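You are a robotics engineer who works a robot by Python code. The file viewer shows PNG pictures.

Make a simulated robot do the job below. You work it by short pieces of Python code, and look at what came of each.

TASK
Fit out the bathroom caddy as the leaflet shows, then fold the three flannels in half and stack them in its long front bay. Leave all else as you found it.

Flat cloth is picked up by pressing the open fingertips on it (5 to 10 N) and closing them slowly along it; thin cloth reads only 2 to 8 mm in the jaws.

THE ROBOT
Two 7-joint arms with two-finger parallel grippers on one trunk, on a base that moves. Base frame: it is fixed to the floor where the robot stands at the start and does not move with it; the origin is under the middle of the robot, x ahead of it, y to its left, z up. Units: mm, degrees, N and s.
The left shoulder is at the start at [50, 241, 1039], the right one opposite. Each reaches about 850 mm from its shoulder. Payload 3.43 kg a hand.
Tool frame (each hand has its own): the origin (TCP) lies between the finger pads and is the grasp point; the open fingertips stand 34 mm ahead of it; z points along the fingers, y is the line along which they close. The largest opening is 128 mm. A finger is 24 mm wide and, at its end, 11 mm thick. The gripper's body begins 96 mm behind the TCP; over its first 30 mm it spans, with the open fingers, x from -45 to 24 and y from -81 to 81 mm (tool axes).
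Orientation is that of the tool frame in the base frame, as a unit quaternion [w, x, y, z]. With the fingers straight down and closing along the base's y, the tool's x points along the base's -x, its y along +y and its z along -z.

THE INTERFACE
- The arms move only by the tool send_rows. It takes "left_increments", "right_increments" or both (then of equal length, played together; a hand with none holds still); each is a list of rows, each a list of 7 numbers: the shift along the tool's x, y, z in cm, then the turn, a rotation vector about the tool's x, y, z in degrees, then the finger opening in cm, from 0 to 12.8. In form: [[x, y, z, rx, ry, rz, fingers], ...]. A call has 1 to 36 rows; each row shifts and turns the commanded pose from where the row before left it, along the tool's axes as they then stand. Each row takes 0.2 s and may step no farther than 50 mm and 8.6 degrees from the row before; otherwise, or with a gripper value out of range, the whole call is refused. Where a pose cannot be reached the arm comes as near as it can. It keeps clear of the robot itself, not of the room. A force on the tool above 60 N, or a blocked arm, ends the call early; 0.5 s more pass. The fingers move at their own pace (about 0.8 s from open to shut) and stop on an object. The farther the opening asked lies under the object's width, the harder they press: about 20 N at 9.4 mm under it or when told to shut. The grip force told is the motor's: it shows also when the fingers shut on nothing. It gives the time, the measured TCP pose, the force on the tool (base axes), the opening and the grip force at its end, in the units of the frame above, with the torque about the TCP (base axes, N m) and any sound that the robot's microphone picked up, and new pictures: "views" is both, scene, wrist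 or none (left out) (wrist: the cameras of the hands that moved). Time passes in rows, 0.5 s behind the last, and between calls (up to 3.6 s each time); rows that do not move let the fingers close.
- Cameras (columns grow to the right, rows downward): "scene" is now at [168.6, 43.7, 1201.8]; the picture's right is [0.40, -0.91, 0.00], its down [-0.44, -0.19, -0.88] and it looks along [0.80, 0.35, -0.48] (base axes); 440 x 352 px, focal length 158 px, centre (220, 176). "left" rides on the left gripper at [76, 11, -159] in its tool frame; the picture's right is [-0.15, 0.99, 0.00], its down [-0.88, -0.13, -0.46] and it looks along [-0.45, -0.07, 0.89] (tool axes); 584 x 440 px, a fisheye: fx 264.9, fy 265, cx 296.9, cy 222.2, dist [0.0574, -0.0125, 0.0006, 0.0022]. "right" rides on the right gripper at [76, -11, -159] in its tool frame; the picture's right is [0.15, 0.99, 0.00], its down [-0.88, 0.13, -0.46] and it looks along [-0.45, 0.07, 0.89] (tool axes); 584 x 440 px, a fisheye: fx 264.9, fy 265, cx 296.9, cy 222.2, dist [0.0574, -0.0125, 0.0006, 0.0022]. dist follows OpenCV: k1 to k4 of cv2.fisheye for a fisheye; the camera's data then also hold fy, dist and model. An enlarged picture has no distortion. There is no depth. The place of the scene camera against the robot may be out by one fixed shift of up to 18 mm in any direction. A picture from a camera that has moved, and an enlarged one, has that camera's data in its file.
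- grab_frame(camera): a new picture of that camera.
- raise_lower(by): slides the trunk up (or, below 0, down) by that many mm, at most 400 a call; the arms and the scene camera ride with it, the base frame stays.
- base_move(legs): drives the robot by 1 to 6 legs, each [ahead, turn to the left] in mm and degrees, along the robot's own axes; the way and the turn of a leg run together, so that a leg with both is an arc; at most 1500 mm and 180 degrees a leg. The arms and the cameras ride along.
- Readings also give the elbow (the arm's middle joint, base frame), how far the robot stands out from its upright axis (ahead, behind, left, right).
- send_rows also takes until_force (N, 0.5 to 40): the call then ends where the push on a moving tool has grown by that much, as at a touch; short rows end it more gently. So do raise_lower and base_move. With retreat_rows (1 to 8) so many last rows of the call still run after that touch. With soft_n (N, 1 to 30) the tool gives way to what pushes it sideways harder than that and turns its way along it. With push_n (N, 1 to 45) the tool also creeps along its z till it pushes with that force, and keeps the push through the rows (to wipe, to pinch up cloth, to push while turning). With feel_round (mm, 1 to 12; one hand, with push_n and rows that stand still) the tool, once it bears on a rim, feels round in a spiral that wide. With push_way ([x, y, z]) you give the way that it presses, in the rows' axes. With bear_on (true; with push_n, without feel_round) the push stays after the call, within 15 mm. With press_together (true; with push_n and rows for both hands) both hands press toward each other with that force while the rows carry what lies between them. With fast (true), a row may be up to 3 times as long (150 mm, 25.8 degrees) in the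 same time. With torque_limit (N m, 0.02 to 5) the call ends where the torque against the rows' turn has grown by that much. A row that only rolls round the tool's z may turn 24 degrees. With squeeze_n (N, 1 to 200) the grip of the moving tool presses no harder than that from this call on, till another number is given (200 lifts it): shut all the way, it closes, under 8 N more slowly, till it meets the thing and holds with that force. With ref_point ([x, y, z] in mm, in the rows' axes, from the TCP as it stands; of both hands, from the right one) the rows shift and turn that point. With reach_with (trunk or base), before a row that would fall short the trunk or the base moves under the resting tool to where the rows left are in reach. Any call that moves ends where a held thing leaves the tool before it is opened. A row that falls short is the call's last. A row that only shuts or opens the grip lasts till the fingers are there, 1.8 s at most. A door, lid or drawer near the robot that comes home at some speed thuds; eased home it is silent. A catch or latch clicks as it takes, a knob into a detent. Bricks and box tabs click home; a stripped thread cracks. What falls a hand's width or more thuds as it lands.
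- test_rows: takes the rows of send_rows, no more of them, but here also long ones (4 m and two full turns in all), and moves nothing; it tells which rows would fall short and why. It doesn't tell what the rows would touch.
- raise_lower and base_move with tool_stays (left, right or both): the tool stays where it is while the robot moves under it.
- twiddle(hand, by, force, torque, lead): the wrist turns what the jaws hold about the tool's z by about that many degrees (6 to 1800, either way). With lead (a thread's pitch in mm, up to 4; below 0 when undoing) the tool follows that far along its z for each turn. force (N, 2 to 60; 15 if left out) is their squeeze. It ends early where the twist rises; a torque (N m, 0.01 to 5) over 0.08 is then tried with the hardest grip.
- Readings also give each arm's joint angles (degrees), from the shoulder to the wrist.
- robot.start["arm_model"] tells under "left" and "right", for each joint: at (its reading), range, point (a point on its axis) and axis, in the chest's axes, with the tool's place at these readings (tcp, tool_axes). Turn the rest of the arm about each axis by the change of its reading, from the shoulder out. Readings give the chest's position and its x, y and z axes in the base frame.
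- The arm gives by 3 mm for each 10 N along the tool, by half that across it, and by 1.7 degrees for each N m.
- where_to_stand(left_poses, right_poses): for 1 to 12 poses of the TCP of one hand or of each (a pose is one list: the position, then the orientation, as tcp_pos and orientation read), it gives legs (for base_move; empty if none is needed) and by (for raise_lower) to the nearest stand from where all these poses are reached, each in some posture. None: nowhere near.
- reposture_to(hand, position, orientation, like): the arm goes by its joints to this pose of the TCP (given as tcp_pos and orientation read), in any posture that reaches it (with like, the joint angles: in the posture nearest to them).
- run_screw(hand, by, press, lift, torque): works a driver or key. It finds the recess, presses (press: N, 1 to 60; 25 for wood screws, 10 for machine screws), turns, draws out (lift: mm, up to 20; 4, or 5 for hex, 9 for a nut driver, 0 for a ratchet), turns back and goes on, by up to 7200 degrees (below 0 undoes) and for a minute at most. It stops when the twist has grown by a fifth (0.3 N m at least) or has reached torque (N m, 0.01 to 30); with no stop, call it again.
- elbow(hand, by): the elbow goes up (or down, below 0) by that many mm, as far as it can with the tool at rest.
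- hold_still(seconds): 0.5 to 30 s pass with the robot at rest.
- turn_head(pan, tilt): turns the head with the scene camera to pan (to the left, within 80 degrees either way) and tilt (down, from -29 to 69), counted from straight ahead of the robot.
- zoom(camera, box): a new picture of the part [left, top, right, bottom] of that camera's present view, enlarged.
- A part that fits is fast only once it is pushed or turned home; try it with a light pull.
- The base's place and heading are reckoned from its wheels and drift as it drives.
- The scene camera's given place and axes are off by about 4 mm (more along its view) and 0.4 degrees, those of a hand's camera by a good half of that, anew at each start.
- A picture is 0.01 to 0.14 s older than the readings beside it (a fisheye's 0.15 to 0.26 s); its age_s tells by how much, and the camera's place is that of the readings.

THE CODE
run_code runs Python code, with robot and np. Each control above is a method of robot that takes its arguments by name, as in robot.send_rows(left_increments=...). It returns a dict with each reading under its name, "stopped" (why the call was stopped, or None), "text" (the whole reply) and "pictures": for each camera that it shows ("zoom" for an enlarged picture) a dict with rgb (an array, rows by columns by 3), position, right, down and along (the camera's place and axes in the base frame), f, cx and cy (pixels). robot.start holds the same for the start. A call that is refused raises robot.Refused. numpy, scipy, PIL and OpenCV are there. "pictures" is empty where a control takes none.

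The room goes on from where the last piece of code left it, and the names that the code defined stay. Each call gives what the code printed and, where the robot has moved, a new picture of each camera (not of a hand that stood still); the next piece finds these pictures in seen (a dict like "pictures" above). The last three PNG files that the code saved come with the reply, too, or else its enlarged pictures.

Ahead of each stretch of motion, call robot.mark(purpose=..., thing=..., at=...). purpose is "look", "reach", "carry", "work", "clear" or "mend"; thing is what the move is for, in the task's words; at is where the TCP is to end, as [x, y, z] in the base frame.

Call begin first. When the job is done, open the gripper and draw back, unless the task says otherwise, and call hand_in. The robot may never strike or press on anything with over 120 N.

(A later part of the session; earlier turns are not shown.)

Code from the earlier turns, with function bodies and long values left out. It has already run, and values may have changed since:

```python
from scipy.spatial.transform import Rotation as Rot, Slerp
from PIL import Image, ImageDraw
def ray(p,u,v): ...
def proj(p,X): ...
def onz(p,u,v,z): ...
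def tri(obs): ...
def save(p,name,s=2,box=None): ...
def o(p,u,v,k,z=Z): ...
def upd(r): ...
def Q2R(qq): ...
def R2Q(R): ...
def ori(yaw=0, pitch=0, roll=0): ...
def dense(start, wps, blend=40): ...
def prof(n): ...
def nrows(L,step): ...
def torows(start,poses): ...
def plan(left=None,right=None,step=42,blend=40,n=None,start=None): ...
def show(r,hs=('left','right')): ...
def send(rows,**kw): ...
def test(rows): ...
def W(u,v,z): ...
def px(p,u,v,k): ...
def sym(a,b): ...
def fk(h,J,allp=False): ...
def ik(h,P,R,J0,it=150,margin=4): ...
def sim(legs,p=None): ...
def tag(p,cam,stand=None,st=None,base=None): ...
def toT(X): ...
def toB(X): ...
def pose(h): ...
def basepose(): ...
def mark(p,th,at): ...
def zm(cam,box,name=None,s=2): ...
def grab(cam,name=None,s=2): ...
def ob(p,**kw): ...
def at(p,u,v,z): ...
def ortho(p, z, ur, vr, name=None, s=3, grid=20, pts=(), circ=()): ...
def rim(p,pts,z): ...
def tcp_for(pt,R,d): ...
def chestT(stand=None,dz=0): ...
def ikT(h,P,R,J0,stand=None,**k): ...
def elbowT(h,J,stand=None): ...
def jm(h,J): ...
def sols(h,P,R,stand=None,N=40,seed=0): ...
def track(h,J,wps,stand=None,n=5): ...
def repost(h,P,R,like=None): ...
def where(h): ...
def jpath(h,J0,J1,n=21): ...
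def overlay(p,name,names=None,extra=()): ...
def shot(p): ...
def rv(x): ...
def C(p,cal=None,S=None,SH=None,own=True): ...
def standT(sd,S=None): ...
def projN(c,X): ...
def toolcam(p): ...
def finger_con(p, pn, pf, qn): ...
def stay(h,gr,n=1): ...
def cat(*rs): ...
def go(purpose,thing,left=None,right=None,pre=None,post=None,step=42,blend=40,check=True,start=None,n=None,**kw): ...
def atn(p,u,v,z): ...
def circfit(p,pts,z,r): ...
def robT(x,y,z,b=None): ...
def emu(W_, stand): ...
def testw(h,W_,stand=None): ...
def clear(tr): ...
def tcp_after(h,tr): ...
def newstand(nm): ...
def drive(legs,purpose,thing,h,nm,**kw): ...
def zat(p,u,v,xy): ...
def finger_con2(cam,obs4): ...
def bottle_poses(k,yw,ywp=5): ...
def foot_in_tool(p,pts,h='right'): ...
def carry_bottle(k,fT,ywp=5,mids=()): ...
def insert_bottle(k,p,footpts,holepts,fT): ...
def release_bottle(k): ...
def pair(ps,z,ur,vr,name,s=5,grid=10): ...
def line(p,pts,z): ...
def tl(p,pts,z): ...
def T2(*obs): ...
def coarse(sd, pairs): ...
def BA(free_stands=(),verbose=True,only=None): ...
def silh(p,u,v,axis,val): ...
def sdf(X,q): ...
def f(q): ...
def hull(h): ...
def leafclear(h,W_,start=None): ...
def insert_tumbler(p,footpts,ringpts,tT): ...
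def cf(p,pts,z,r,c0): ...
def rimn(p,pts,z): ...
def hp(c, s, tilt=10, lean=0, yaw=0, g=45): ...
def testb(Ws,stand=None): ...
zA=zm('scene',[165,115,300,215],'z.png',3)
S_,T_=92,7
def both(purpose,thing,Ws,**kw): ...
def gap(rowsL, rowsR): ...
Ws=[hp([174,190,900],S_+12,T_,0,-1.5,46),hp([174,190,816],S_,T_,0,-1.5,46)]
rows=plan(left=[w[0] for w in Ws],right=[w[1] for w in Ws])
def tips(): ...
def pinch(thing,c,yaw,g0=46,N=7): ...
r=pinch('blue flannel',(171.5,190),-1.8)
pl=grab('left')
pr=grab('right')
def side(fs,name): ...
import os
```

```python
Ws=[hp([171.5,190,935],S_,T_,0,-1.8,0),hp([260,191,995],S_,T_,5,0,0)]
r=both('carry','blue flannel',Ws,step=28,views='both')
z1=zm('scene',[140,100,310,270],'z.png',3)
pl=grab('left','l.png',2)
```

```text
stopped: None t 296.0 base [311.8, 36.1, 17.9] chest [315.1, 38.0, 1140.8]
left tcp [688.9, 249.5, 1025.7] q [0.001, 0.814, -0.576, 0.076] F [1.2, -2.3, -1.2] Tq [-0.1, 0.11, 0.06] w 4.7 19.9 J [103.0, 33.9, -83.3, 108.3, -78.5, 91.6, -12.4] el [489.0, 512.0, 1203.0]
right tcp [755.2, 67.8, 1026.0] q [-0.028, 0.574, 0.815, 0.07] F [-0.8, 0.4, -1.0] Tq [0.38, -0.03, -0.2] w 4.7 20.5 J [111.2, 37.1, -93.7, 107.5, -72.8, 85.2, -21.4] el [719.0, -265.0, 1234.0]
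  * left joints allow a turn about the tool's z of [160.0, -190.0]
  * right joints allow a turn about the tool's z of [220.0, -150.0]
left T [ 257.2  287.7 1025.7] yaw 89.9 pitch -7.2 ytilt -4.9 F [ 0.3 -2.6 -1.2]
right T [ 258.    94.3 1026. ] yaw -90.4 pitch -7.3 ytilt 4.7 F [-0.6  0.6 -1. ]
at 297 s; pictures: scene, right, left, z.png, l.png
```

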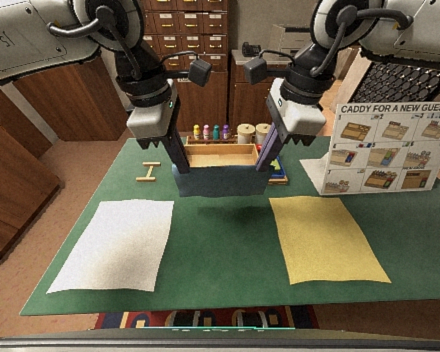

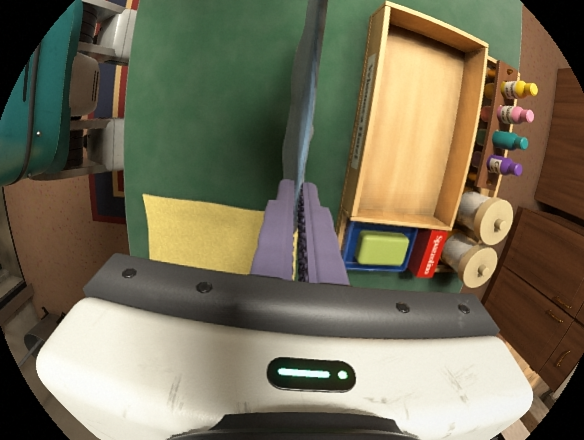

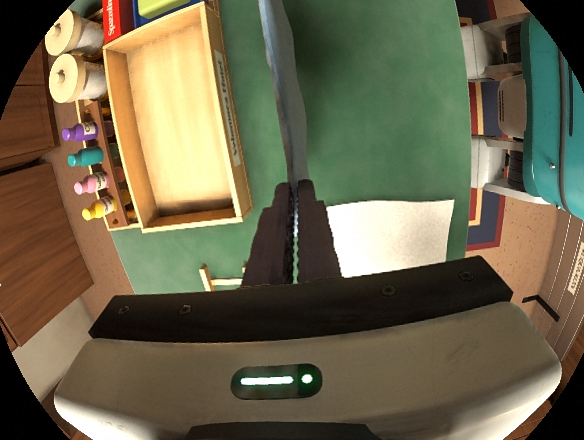

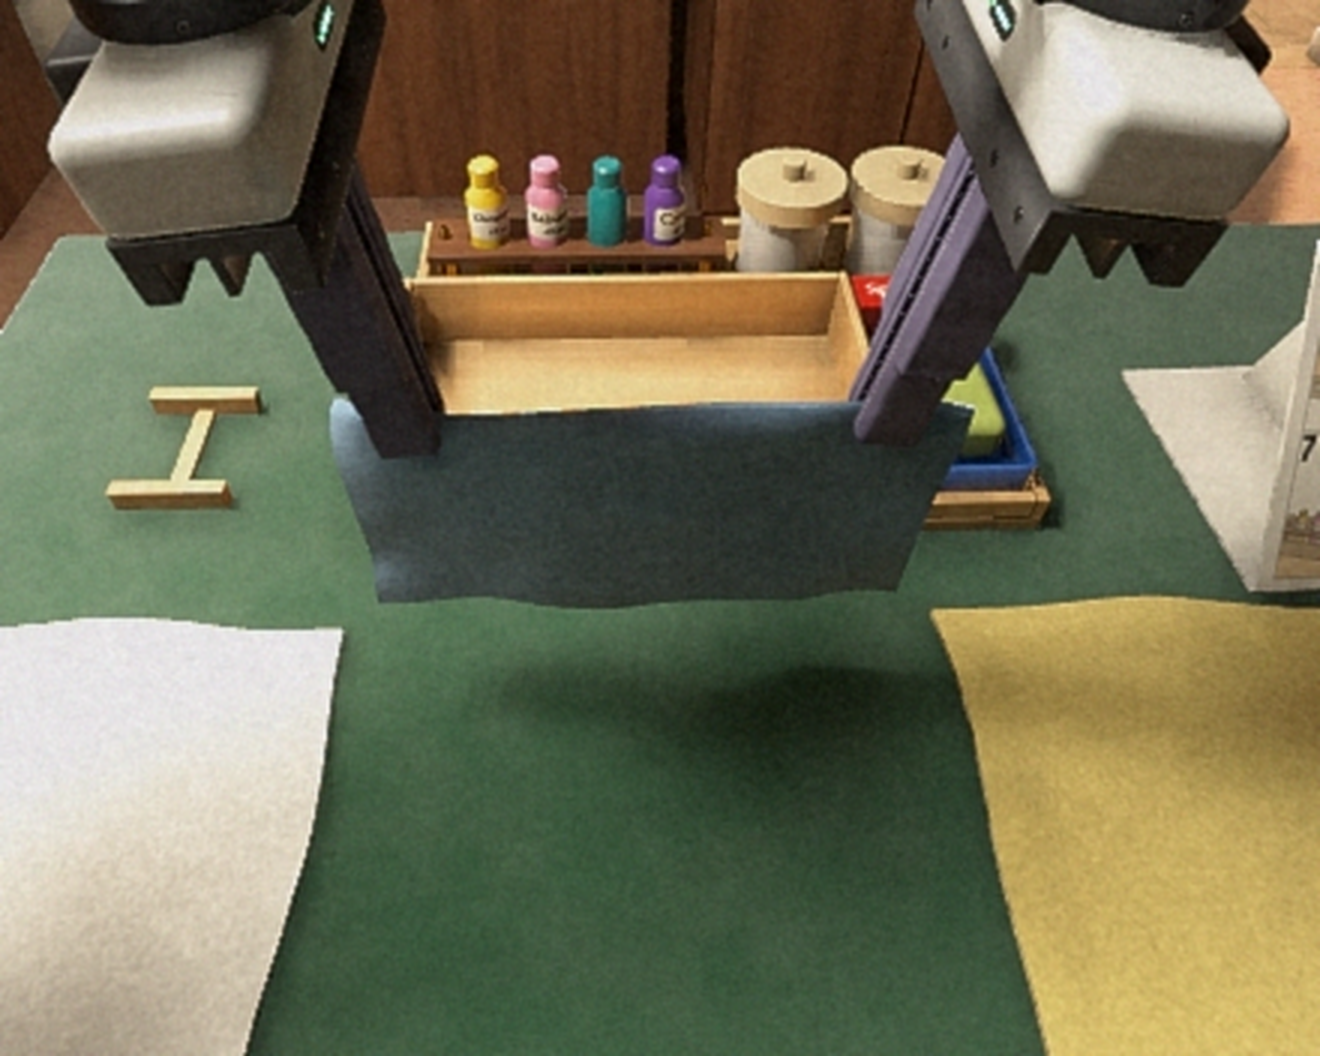

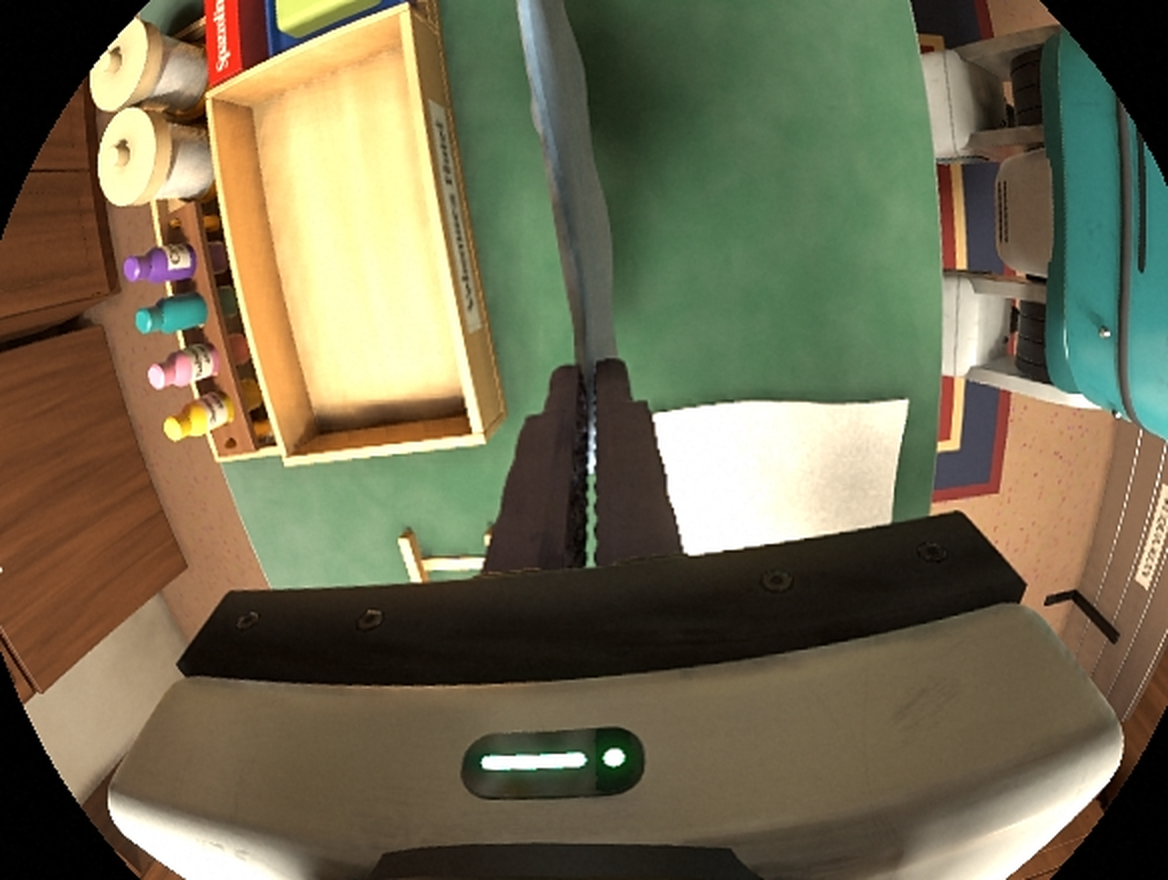

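```python
def ray(p,u,v):
    c=C(p); a=at(p,u,v,0.)-c['position']; return c['position'],a/np.linalg.norm(a)
def onu(p,u,v,U):
    o,d=ray(p,u,v); return o+d*(U-o[0])/d[0]
print(tips())
for nm,(u,v) in dict(bl=(380,603),bm=(590,608),br=(897,590),tl=(333,405),tm=(640,406),tr=(972,408)).items(): print(nm,onu(z1,u,v,258))
print('finger front tips',onu(z1,410,457,248),onu(z1,888,444,248))
```

```text
{'left': array([260.1, 283.5, 992.1]), 'right': array([260.8,  98.6, 992.4])}
Traceback (most recent call last):
  File "code17", line 6, in at
    def at(p,u,v,z): return onz(C(p),(u+.5)/p['k']-.5,(v+.5)/p['k']-.5,z)
                            ~~~^^^^^^^^^^^^^^^^^^^^^^^^^^^^^^^^^^^^^^^^^^
  File "code2", line 30, in onz
    o,d=ray(p,u,v); return o+d*(z-o[2])/d[2]
        ~~~^^^^^^^
  File "code123", line 2, in ray
    c=C(p); a=at(p,u,v,0.)-c['position']; return c['position'],a/np.linalg.norm(a)
  File "code26", line 15, in C
    c=(cal or CAL)[p['cam']]; Rp=p['Rp']; e=(SH or SHOT)[shot(p)] if own else np.zeros(6)
                   ~^^^^^^^
KeyError: 'cam'
at 297 s; pictures: none, as the robot has not moved
```

```python
import linecache,re
src=''.join(linecache.getlines('code2')); m=re.search(r'^def ray\(.*?(?=^\S)',src,re.S|re.M); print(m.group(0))
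later=[k for k in linecache.cache if k.startswith('code') and 'def ray(' in ''.join(linecache.getlines(k))]; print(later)
exec(m.group(0))
def onu(p,u,v,U):
    o=C(p)['position']; d=at(p,u,v,0.)-o; return o+d*(U-o[0])/d[0]
for nm,(u,v) in dict(bl=(380,603),bm=(590,608),br=(897,590),tl=(333,405),tm=(640,406),tr=(972,408)).items(): print(nm,onu(z1,u,v,258))
print('finger front tips',onu(z1,410,457,248),onu(z1,888,444,248))
print(at(zA,116,634,862))
```

```text
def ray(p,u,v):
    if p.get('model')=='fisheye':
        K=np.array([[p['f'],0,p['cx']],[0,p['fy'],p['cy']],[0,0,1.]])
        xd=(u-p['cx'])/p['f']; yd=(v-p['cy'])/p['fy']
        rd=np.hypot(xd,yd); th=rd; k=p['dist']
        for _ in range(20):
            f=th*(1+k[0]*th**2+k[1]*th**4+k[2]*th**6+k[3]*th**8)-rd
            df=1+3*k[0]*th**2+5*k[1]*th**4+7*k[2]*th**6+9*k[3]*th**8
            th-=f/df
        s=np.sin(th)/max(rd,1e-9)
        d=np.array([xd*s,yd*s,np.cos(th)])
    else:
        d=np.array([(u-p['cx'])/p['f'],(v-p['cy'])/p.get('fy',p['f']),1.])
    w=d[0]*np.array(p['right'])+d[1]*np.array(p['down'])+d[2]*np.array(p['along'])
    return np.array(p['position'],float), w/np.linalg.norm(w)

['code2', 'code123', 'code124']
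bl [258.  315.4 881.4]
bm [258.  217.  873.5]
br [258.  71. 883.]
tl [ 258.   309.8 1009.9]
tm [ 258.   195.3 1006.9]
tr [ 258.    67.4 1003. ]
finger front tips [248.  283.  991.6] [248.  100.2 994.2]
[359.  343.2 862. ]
at 297 s; pictures: none, as the robot has not moved
```

```python
def lay1(thing,dz=0,vc=192,ur=513):
    Ws=[hp([420,vc,995],S_,T_,12,0,0),hp([ur-3,vc,975],S_,T_,18,0,0),hp([ur,vc,940+dz],S_,T_,18,0,0)]
    return both('carry',thing,Ws,step=26,views='both')
r=lay1('blue flannel'); print(tips())
z1=zm('scene',[160,100,290,210],'z.png',3)
pl=grab('left','l.png',2)
```

```text
stopped: None t 300.4 base [311.8, 36.1, 17.9] chest [315.1, 38.0, 1140.2]
left tcp [918.3, 333.4, 971.6] q [-0.096, 0.802, -0.574, 0.137] F [1.5, -0.9, 1.2] Tq [0.0, 0.35, 0.28] w 4.7 20.2 J [94.9, 15.2, -88.3, 56.3, -95.2, 77.4, -47.3] el [559.0, 435.0, 1167.0]
right tcp [984.6, 153.0, 972.2] q [0.042, 0.556, 0.815, 0.16] F [0.5, 1.9, -0.2] Tq [0.06, 0.38, -0.02] w 4.7 20.0 J [98.6, 13.4, -96.7, 51.6, -85.4, 73.2, -55.1] el [741.0, -134.0, 1184.0]
  * left joints allow a turn about the tool's z of [120.0, -220.0]
  * right joints allow a turn about the tool's z of [230.0, -110.0]
left T [501.5 288.9 971.6] yaw 90.1 pitch -7.0 ytilt -18.1 F [ 1.1 -1.4  1.2]
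right T [502.7  96.7 972.2] yaw -89.5 pitch -6.9 ytilt 17.9 F [ 1.1  1.6 -0.2]
{'left': array([512. , 285. , 939.5]), 'right': array([513.1, 100.7, 940.1])}
at 301 s; pictures: scene, right, left, z.png, l.png
```

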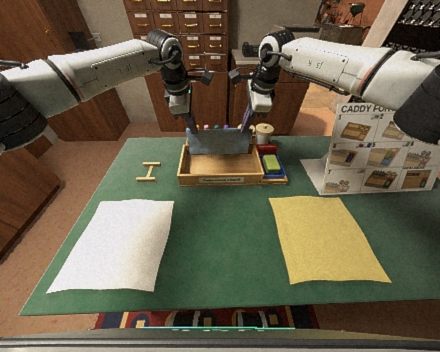

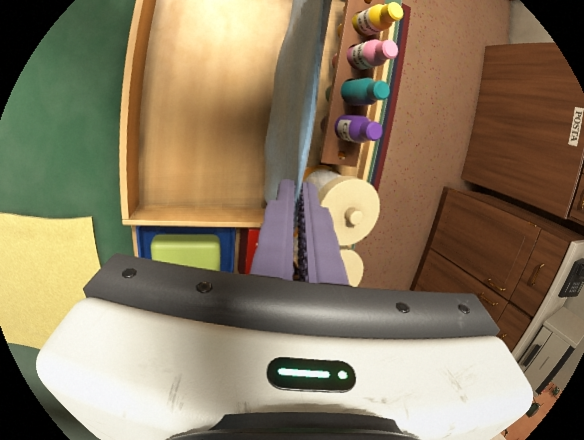

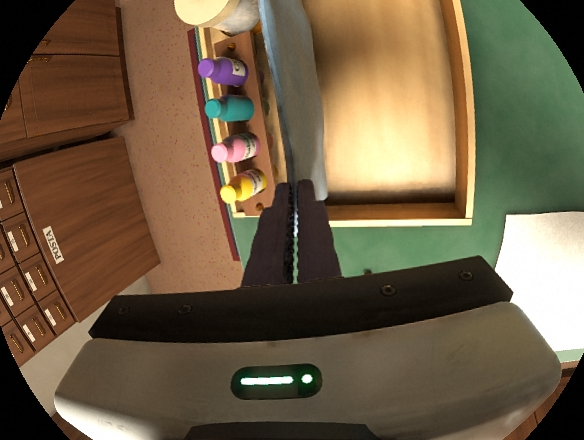

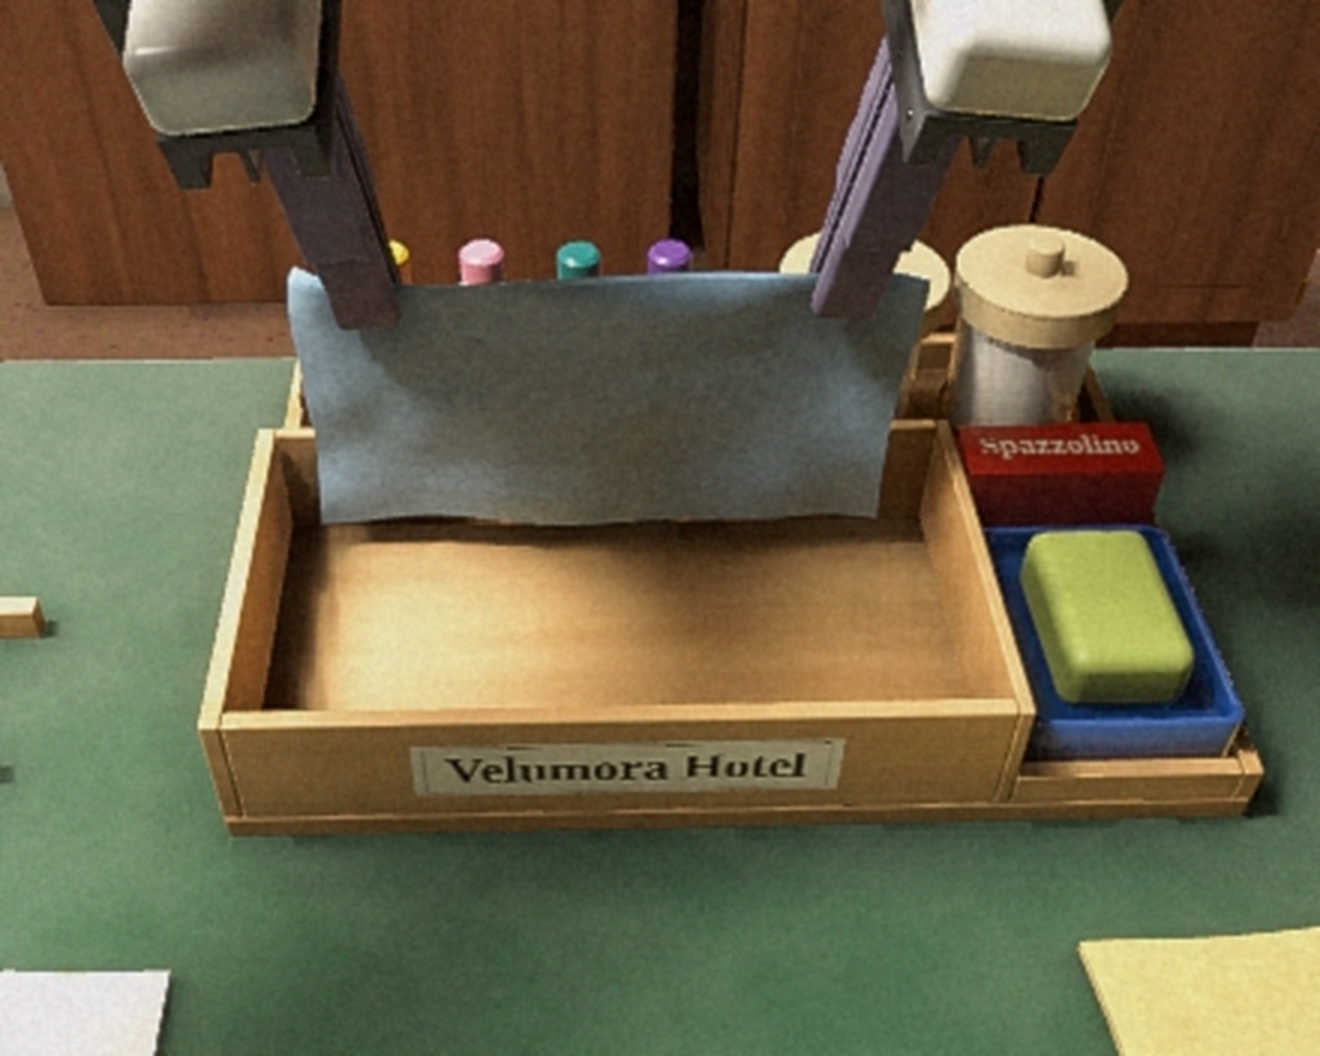

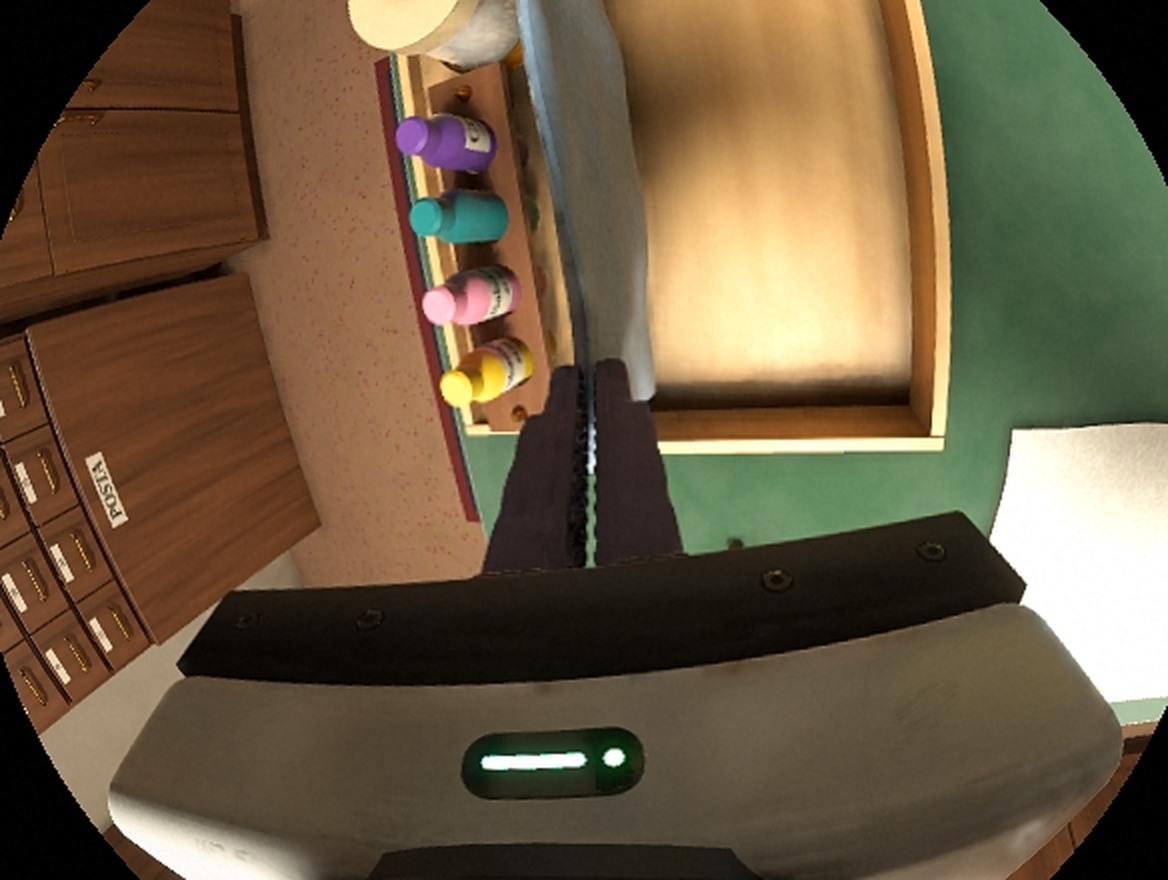

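```python
print(T2((z1,322,523),(pl,655,397)))
zl=zm('left',[220,60,380,220],'l.png',2); zr=zm('right',[220,60,380,220],'r.png',2)
```

```text
(array([518. , 320.6, 823.3]), array([1.4, 1.4]))
at 301 s; pictures: l.png, r.png
```

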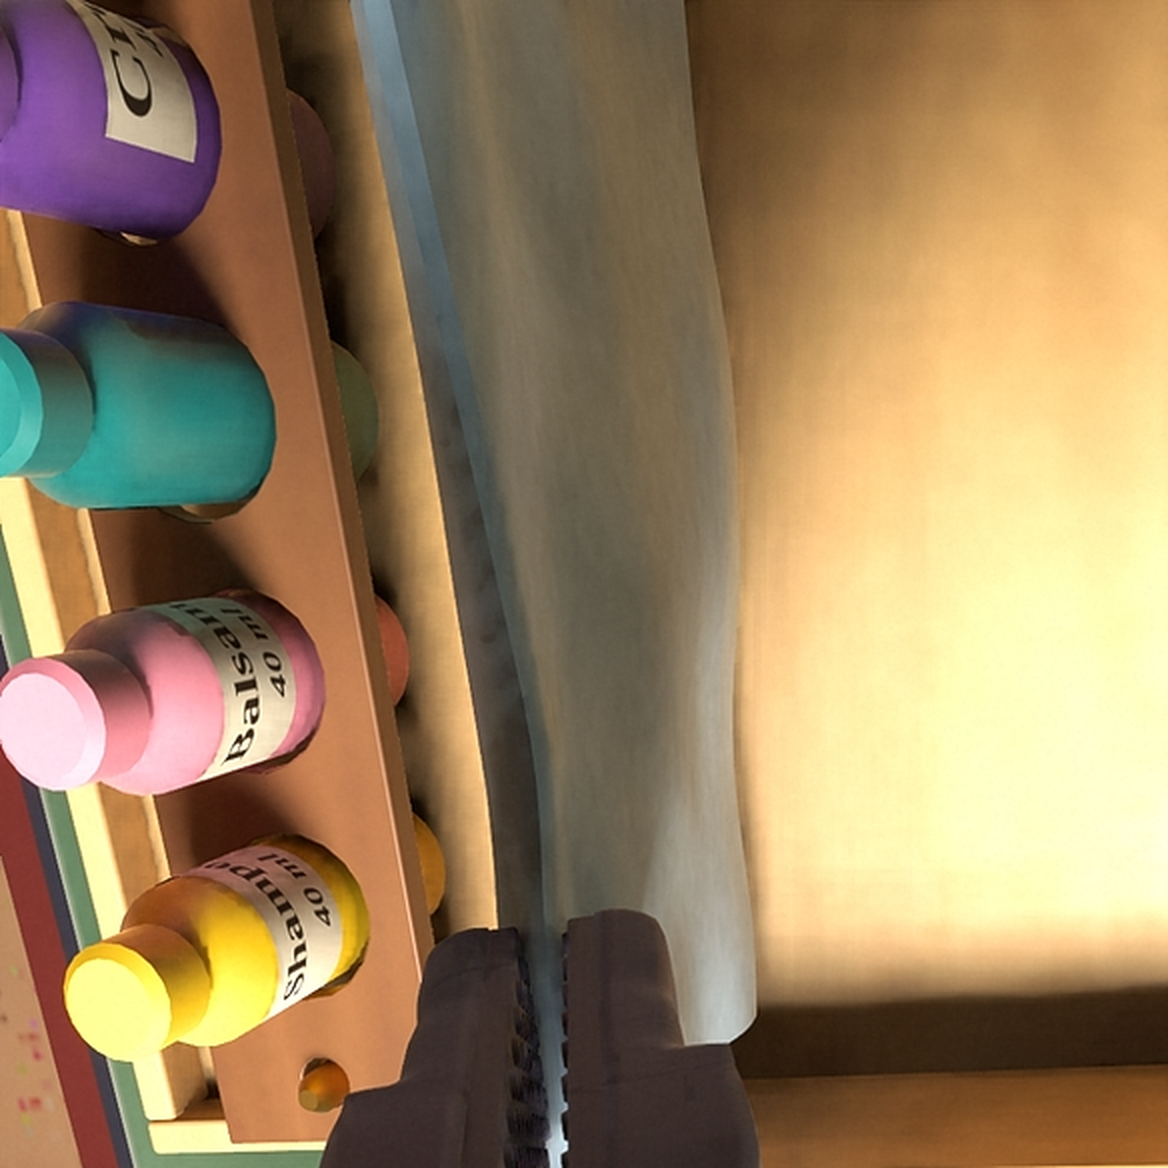

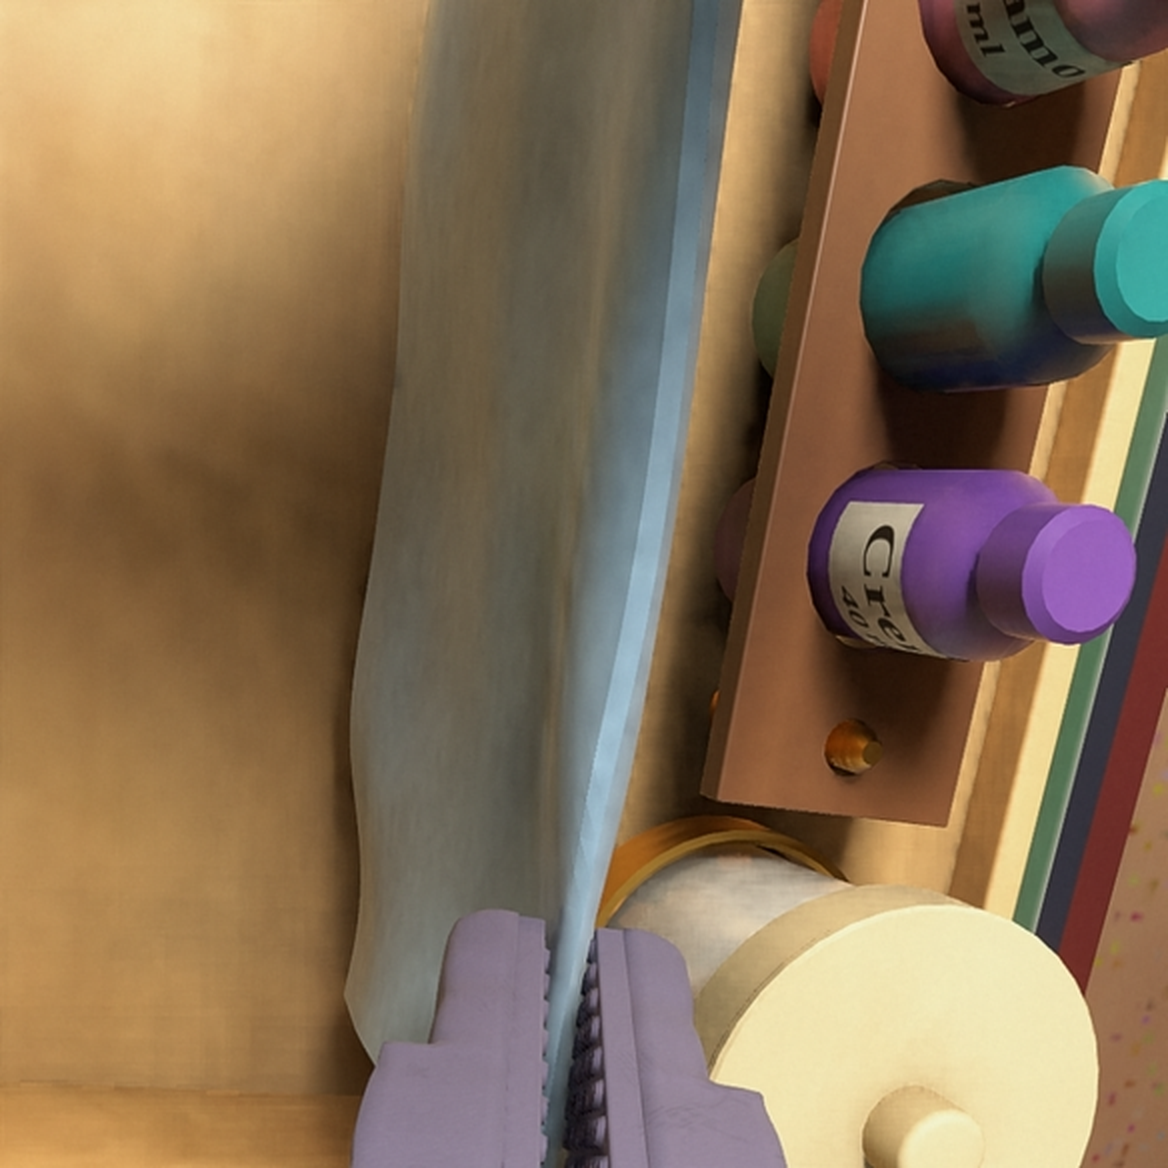

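```python
def lay2(thing,dz=0,vc=192,uf=413):
    Ws=[hp([u,vc,z+dz],S_,T_,l,0,0) for u,z,l in((507,923,18),(490,905,18),(459,877,17),(430,848,15),(uf,824,13))]
    return both('carry',thing,Ws,step=14,blend=12,views='both')
r=lay2('blue flannel'); print(tips())
z1=zm('scene',[160,110,290,210],'z.png',3)
pl=grab('left','l.png',2); pr=grab('right','r.png',2)
```

```text
stopped: None t 303.5 base [311.7, 36.1, 17.9] chest [314.0, 37.7, 1140.9]
left tcp [827.2, 299.7, 859.4] q [-0.059, 0.808, -0.575, 0.119] F [0.9, 0.5, 3.5] Tq [-0.03, 0.56, 0.13] w 4.7 20.3 J [86.6, 26.2, -94.8, 83.4, -100.4, 70.4, -29.4] el [525.0, 484.0, 1122.0]
right tcp [892.8, 120.3, 859.4] q [0.016, 0.565, 0.814, 0.133] F [-1.8, -0.7, 4.2] Tq [0.45, -0.1, 0.03] w 4.7 20.3 J [92.5, 25.9, -103.9, 81.6, -92.8, 63.8, -35.4] el [746.0, -201.0, 1149.0]
  * left joints allow a turn about the tool's z of [140.0, -230.0]
  * right joints allow a turn about the tool's z of [210.0, -130.0]
left T [404.4 288.1 859.4] yaw 90.2 pitch -7.5 ytilt -13.4 F [1.  0.2 3.5]
right T [405.3  97.1 859.4] yaw -90.2 pitch -7.6 ytilt 13.6 F [-1.9 -0.   4.2]
{'left': array([412.2, 283.8, 826.6]), 'right': array([413.2, 101.4, 826.6])}
at 304 s; pictures: scene, right, left, z.png, l.png, r.png
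```

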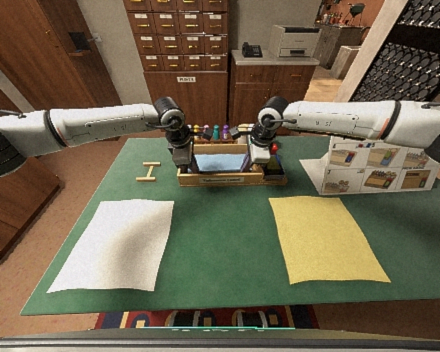

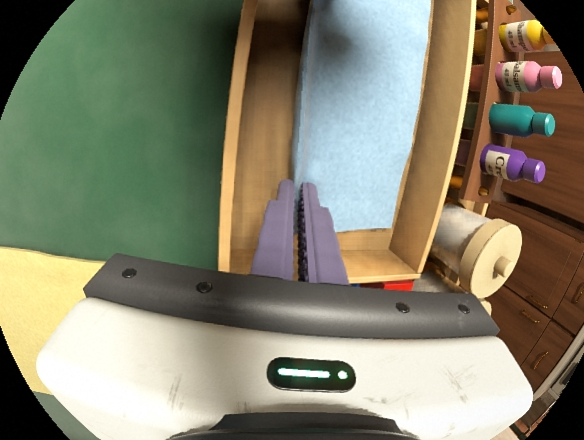

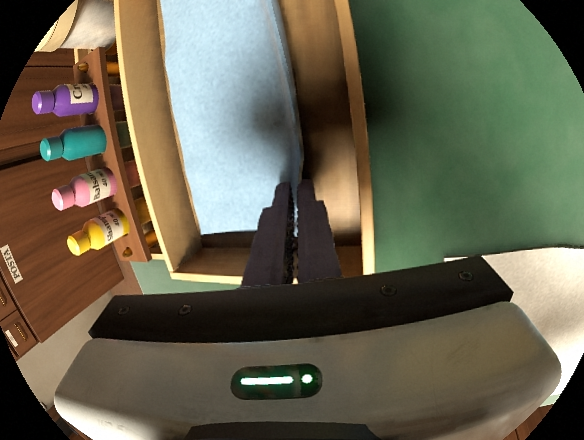

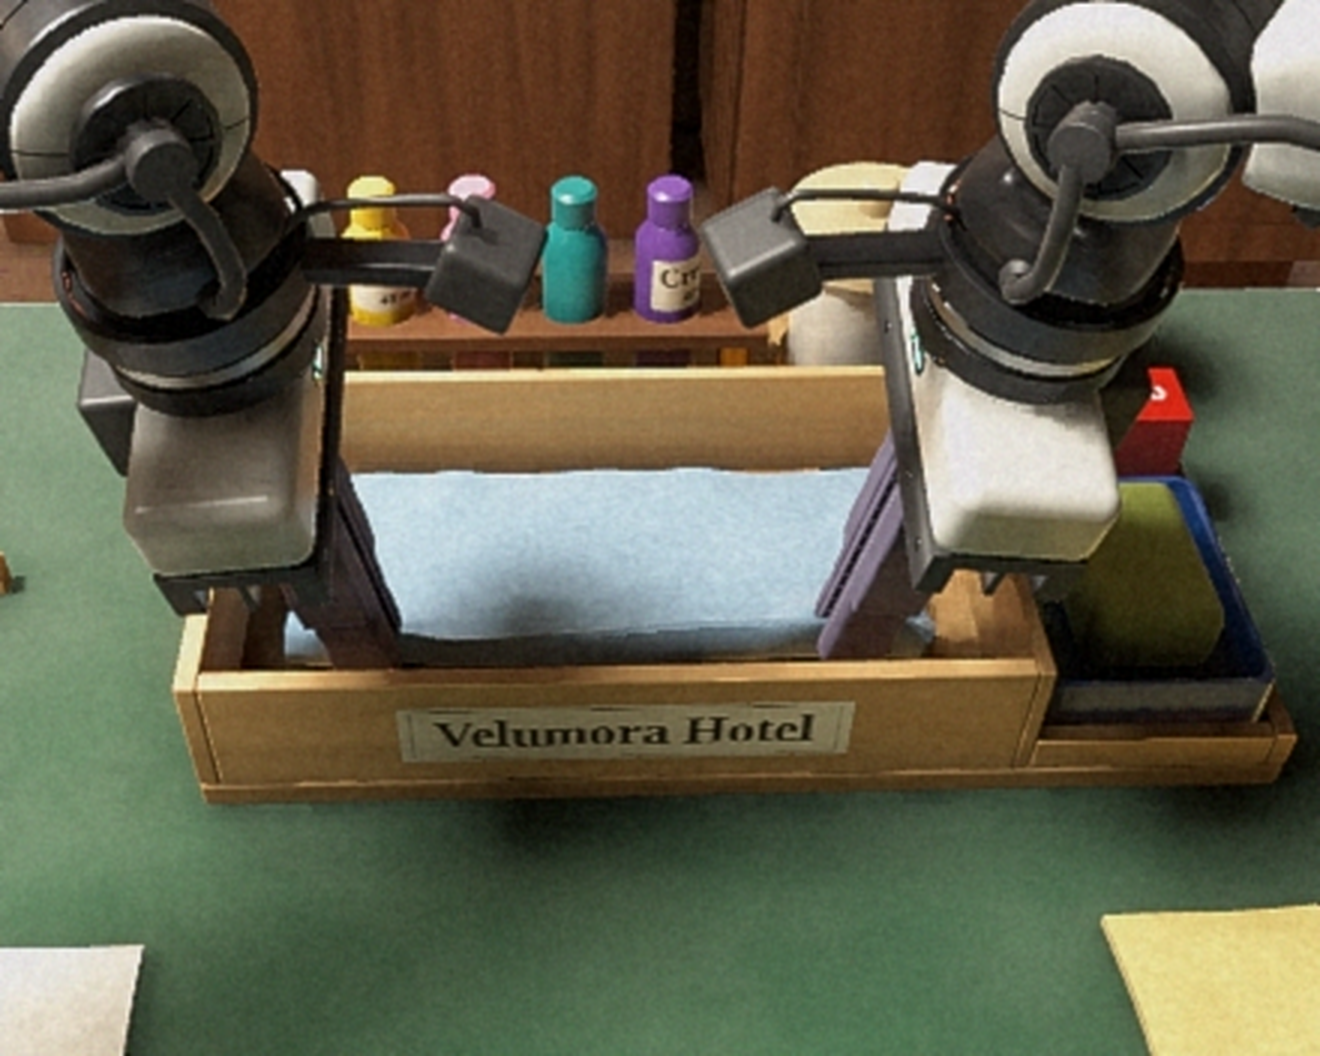

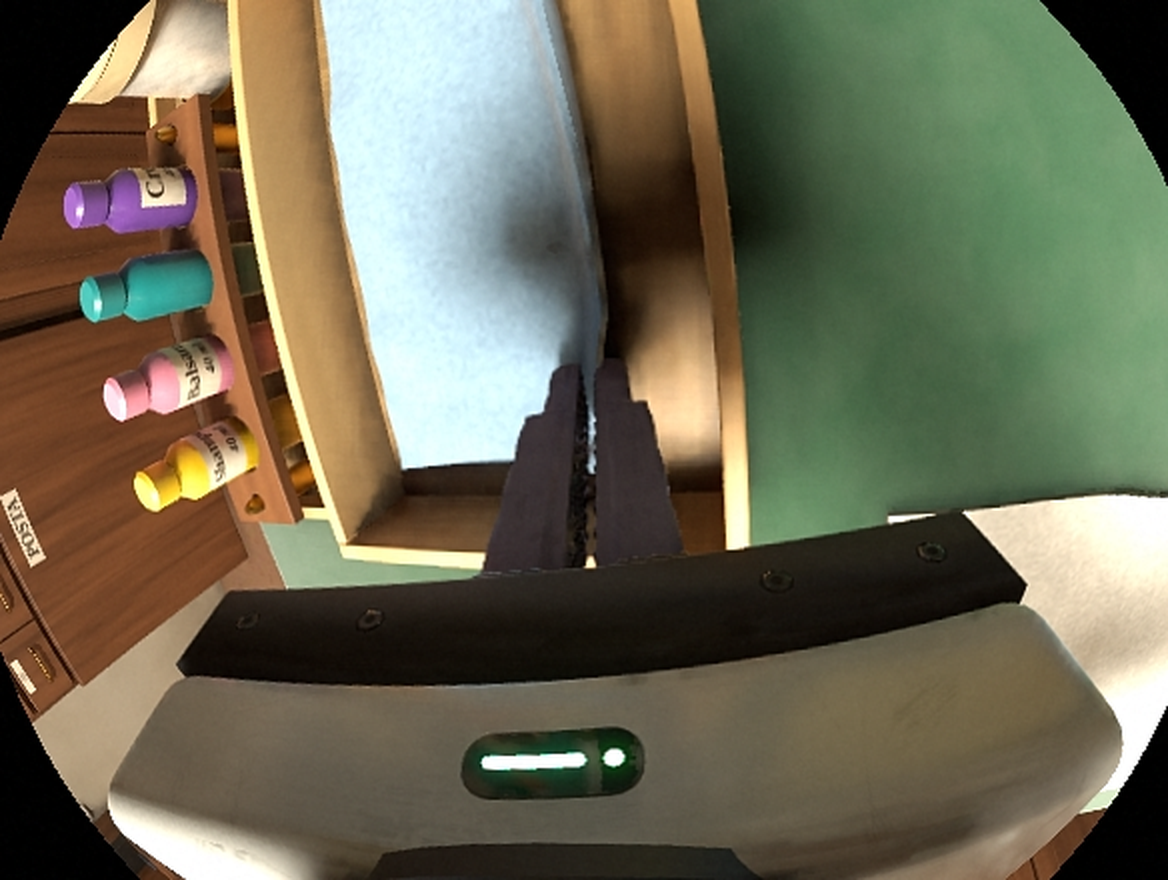

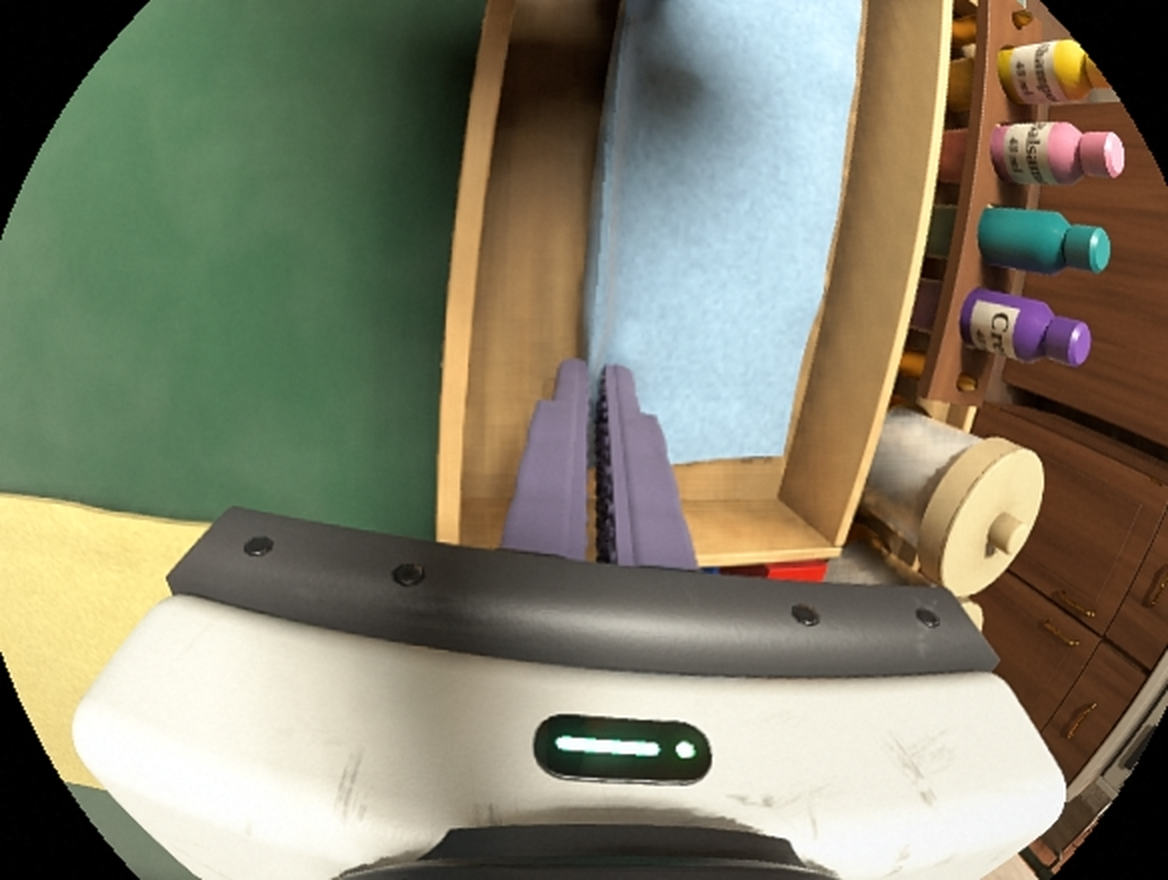

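```python
def letgo(thing,dz=0,vc=192,uf=407):
    A=hp([uf,vc,830+dz],S_,T_,13,0,0)
    a=plan(left=[A[0]],right=[A[1]],n=2)
    o={**stay('left',22,2),**stay('right',22,2)}
    Ws=[hp([uf-4,vc,848+dz],S_,T_,11,0,22),hp([uf-8,vc,885+dz/2],S_,T_,8,0,26),hp([uf-30,vc,925],S_,T_,5,0,40)]
    st={'left':(A[0][0],A[0][1],22),'right':(A[1][0],A[1][1],22)}
    return both('clear',thing,Ws,pre=cat(a,o),start=st,step=18,blend=12,views='both')
r=letgo('blue flannel'); print(tips())
z1=zm('scene',[160,110,290,210],'z.png',3)
pl=grab('left','l.png',2); pr=grab('right','r.png',2)
```

```text
stopped: None t 306.8 base [311.8, 36.1, 17.9] chest [315.1, 38.0, 1140.8]
left tcp [801.2, 289.8, 956.8] q [0.0, 0.815, -0.574, 0.071] F [0.7, -0.6, -0.7] Tq [0.19, 0.23, -0.01] w 38.4 0.1 J [95.1, 25.4, -88.6, 81.5, -86.4, 86.0, -31.7] el [527.0, 480.0, 1167.0]
right tcp [864.6, 108.3, 956.0] q [-0.023, 0.571, 0.818, 0.069] F [-1.1, 0.0, -1.0] Tq [0.21, -0.11, -0.09] w 38.4 0.1 J [101.9, 26.0, -99.2, 80.7, -78.5, 79.6, -38.7] el [741.0, -203.0, 1197.0]
  * left joints allow a turn about the tool's z of [140.0, -200.0]
  * right joints allow a turn about the tool's z of [230.0, -130.0]
left T [376.5 287.6 956.8] yaw 90.2 pitch -6.7 ytilt -4.7 F [ 0.5 -0.8 -0.7]
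right T [374.7  95.3 956. ] yaw -89.9 pitch -6.7 ytilt 5.0 F [-1.   0.4 -1. ]
{'left': array([379.3, 283.6, 923.1]), 'right': array([377.6,  99.3, 922.4])}
at 307 s; pictures: scene, right, left, z.png, l.png, r.png
```

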